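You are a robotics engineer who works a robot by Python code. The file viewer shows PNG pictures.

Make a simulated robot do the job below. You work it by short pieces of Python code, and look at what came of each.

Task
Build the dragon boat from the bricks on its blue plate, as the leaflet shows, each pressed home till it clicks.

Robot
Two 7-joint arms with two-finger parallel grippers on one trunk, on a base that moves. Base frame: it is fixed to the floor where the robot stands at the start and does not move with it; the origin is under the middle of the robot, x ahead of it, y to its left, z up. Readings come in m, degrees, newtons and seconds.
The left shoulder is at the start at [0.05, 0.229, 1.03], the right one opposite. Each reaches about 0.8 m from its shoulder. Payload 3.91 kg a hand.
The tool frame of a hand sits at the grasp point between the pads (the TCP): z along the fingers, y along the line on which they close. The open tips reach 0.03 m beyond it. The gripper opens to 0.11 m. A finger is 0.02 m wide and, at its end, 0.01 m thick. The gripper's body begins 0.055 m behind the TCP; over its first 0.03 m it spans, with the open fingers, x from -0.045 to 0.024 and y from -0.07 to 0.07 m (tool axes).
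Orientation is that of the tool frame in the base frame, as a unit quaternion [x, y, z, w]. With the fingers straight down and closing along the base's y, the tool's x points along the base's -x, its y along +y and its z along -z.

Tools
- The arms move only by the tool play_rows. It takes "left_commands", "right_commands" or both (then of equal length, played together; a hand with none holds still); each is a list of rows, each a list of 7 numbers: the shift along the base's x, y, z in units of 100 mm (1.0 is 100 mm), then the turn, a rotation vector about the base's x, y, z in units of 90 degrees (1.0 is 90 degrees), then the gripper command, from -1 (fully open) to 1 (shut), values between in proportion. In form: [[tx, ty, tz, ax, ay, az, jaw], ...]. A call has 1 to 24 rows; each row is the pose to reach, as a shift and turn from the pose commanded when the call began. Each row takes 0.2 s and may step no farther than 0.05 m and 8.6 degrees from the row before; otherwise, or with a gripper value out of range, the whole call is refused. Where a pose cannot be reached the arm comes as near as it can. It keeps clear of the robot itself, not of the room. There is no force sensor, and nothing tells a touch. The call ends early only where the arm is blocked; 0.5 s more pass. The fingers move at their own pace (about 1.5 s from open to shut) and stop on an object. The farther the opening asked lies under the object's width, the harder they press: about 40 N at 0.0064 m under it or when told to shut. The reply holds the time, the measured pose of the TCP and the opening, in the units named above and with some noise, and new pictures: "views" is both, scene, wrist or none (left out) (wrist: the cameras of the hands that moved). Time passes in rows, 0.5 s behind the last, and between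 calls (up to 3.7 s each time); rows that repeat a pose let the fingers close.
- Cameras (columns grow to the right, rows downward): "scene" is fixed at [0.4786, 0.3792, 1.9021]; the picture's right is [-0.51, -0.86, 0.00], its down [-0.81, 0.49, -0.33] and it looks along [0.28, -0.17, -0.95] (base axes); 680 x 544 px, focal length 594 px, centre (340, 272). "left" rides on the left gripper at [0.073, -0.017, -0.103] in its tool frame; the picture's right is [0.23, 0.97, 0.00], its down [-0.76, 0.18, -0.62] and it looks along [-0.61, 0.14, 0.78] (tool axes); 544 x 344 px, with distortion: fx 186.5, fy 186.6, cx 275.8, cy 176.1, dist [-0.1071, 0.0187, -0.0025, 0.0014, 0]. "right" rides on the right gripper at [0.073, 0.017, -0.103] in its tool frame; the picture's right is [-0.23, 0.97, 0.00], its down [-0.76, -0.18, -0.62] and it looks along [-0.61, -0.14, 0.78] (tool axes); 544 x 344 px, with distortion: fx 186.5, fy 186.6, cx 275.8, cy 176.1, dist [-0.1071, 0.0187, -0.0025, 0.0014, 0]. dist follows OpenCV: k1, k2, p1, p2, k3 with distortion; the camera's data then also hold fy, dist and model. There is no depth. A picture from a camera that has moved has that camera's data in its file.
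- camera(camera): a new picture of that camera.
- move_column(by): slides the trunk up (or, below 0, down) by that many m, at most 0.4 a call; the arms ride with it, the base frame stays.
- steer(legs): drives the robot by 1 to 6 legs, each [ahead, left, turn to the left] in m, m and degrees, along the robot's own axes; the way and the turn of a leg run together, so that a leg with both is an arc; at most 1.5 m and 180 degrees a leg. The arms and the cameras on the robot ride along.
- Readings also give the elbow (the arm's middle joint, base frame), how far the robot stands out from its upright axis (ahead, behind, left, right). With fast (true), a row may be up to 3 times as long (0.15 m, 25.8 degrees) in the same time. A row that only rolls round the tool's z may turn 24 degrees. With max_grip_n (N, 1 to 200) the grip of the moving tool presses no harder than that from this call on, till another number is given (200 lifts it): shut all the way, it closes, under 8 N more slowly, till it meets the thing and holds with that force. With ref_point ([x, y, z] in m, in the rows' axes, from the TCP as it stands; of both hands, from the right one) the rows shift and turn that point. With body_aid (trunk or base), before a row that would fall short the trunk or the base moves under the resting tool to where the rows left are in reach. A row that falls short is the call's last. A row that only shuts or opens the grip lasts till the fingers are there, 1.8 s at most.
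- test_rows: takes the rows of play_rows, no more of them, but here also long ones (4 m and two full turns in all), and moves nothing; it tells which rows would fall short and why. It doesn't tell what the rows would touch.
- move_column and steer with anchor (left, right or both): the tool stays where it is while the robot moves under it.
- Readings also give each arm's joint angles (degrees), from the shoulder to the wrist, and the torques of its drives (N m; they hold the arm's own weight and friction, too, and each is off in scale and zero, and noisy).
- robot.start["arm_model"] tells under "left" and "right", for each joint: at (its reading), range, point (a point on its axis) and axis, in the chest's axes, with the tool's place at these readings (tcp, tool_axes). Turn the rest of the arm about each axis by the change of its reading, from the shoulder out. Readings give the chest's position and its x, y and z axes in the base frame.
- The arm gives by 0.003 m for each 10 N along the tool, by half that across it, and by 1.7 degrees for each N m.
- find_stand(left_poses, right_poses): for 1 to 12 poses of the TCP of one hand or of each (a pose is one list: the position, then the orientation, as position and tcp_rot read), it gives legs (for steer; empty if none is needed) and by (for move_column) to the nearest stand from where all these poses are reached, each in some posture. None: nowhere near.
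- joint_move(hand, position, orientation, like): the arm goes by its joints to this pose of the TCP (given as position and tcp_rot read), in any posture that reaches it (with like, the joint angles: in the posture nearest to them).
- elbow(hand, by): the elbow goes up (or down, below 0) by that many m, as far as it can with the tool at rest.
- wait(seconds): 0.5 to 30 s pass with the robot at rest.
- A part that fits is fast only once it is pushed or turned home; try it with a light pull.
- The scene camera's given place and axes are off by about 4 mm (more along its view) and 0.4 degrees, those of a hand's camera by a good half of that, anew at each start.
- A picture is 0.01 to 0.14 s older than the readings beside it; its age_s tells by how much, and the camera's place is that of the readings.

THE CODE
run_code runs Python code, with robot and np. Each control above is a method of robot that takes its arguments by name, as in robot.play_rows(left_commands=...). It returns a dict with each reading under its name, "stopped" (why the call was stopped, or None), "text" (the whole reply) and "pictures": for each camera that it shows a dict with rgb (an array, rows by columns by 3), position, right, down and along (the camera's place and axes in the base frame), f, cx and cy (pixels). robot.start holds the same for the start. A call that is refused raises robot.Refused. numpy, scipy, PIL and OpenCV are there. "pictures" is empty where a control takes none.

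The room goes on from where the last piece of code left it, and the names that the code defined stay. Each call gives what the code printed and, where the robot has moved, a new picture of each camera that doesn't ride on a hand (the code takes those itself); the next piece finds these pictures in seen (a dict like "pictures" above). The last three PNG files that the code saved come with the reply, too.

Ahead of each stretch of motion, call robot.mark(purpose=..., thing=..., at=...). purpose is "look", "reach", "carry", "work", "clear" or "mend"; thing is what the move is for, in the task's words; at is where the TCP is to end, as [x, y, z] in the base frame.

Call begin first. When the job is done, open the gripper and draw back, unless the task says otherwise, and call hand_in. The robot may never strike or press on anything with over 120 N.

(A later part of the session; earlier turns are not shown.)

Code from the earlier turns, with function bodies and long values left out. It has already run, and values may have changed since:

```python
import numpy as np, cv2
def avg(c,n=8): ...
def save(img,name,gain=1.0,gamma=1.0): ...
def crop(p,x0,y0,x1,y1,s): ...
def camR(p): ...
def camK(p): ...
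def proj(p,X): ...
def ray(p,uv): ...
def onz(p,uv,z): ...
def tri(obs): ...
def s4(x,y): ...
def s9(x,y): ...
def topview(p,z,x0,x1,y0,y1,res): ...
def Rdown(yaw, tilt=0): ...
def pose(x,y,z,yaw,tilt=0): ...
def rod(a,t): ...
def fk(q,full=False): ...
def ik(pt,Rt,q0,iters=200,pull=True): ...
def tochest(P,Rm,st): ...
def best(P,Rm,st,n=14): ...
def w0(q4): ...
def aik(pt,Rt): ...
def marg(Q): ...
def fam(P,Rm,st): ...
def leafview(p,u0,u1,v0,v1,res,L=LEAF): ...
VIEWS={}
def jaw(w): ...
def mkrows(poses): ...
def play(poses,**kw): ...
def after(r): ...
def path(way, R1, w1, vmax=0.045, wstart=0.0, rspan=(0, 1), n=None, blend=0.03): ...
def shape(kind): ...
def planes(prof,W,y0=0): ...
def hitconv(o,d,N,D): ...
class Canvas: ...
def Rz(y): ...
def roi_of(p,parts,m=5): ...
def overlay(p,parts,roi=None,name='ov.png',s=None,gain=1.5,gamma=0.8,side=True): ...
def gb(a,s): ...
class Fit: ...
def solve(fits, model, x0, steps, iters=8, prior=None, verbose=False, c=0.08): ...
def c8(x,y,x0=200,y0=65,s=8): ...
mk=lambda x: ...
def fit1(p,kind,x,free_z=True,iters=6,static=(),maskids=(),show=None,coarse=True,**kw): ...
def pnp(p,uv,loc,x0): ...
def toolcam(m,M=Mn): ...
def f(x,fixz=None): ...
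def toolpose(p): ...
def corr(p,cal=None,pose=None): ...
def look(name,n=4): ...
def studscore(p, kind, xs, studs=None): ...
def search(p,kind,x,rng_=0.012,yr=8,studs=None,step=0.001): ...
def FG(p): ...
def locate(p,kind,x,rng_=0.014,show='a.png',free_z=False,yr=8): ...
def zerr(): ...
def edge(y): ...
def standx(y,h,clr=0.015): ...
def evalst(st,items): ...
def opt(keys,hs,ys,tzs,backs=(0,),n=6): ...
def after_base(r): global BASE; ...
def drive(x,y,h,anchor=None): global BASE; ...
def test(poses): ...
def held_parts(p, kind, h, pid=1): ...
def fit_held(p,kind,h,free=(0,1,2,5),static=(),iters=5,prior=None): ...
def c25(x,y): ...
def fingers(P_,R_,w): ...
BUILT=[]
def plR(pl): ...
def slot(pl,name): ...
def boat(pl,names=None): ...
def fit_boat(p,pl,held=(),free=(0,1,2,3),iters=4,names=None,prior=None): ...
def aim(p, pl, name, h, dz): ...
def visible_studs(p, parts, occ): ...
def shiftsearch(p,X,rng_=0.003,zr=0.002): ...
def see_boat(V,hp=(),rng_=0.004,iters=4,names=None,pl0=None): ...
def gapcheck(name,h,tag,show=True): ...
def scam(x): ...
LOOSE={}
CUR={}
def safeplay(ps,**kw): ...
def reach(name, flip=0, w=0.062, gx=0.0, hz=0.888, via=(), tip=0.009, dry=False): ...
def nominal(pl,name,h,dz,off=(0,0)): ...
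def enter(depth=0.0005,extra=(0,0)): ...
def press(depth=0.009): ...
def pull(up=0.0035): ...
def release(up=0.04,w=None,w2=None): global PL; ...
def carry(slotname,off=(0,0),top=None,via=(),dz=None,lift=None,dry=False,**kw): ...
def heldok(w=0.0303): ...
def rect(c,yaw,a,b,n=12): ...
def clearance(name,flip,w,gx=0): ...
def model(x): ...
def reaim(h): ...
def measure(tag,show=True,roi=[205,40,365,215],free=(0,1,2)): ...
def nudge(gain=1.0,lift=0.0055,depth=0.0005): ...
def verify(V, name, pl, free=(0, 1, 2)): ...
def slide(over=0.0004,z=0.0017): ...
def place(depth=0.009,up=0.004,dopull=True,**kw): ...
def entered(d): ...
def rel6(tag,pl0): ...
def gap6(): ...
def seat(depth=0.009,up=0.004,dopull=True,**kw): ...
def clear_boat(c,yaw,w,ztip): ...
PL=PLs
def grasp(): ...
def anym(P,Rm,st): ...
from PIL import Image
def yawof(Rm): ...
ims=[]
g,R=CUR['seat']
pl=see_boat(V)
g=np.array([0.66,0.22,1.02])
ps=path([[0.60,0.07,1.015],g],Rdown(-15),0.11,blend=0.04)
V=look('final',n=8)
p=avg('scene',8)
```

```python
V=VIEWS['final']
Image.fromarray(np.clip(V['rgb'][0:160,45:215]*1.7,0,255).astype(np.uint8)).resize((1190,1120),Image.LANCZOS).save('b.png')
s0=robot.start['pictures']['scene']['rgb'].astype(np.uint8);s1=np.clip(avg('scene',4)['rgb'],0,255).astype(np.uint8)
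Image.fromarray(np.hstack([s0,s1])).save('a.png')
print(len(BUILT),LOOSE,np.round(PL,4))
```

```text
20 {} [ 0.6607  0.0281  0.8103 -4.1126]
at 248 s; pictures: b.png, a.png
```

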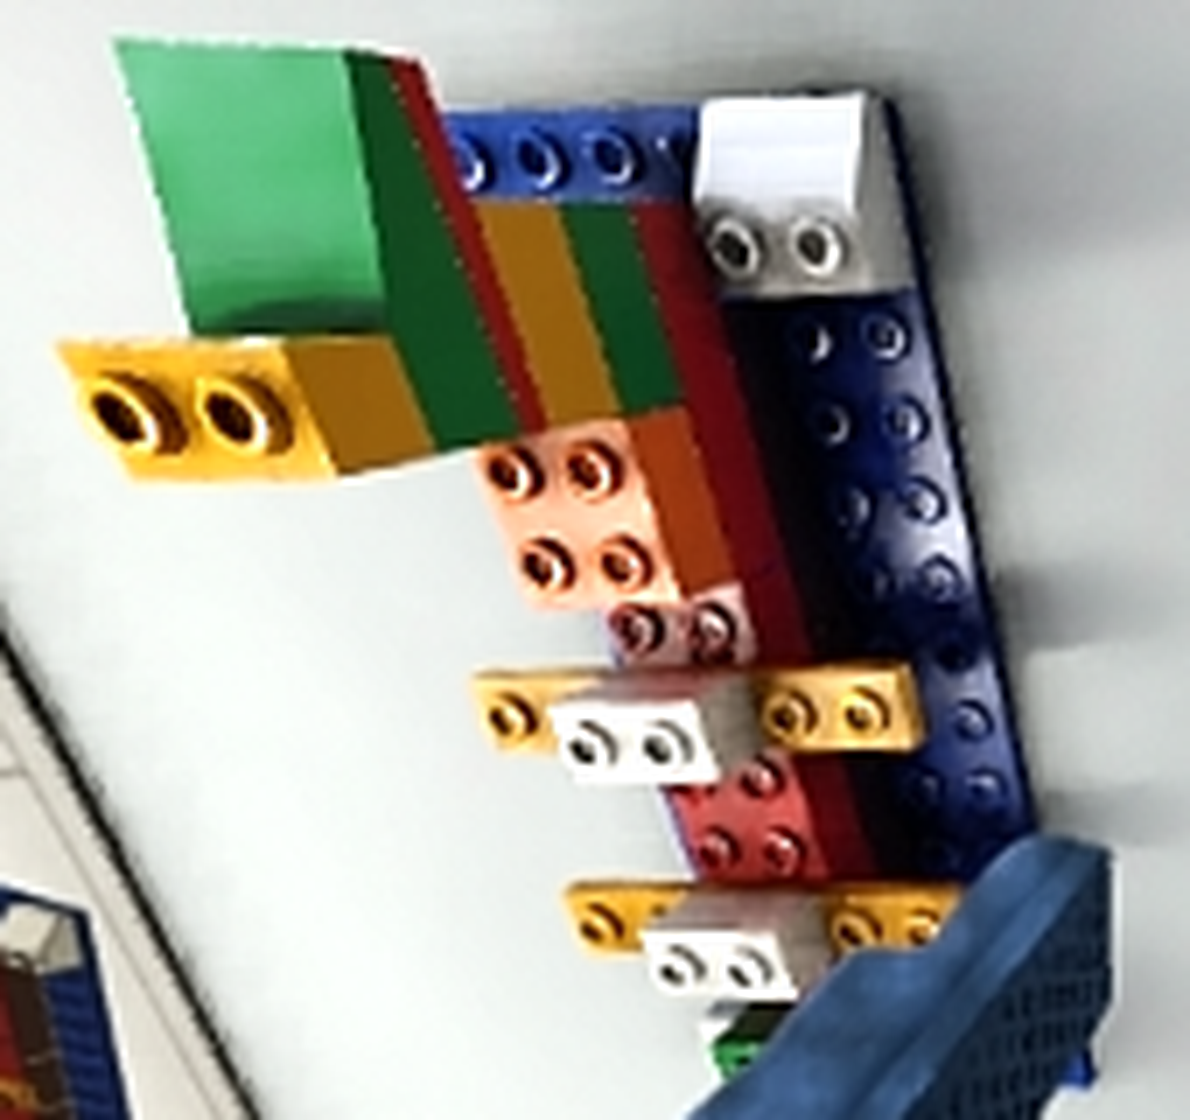

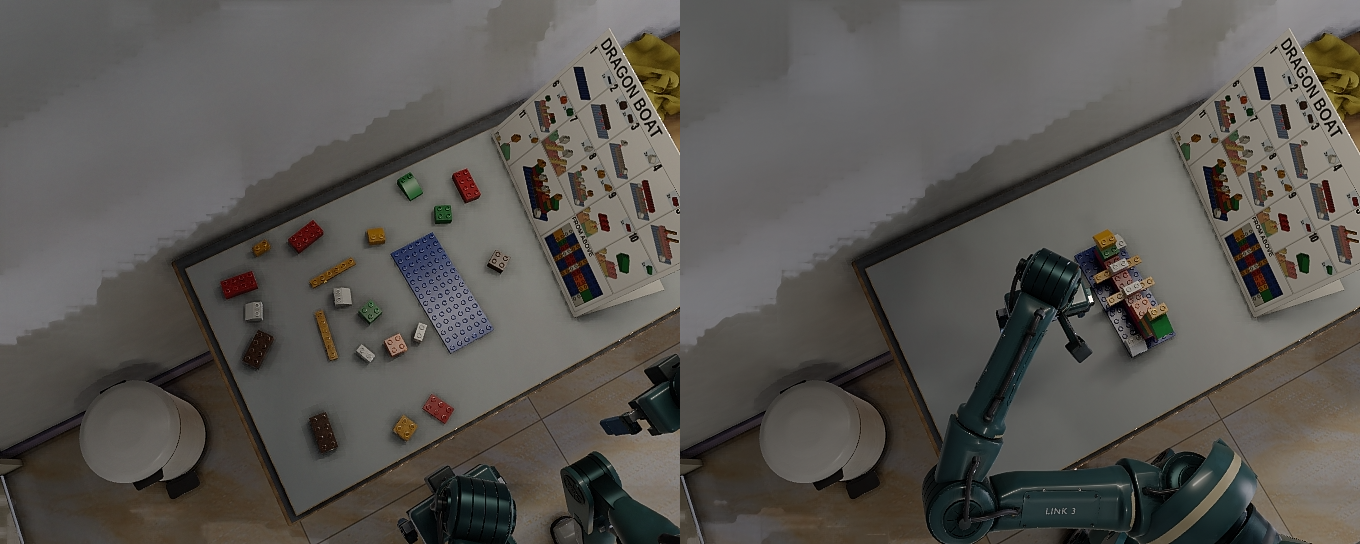

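Request:
hand_in()

```text
Handed in.
```

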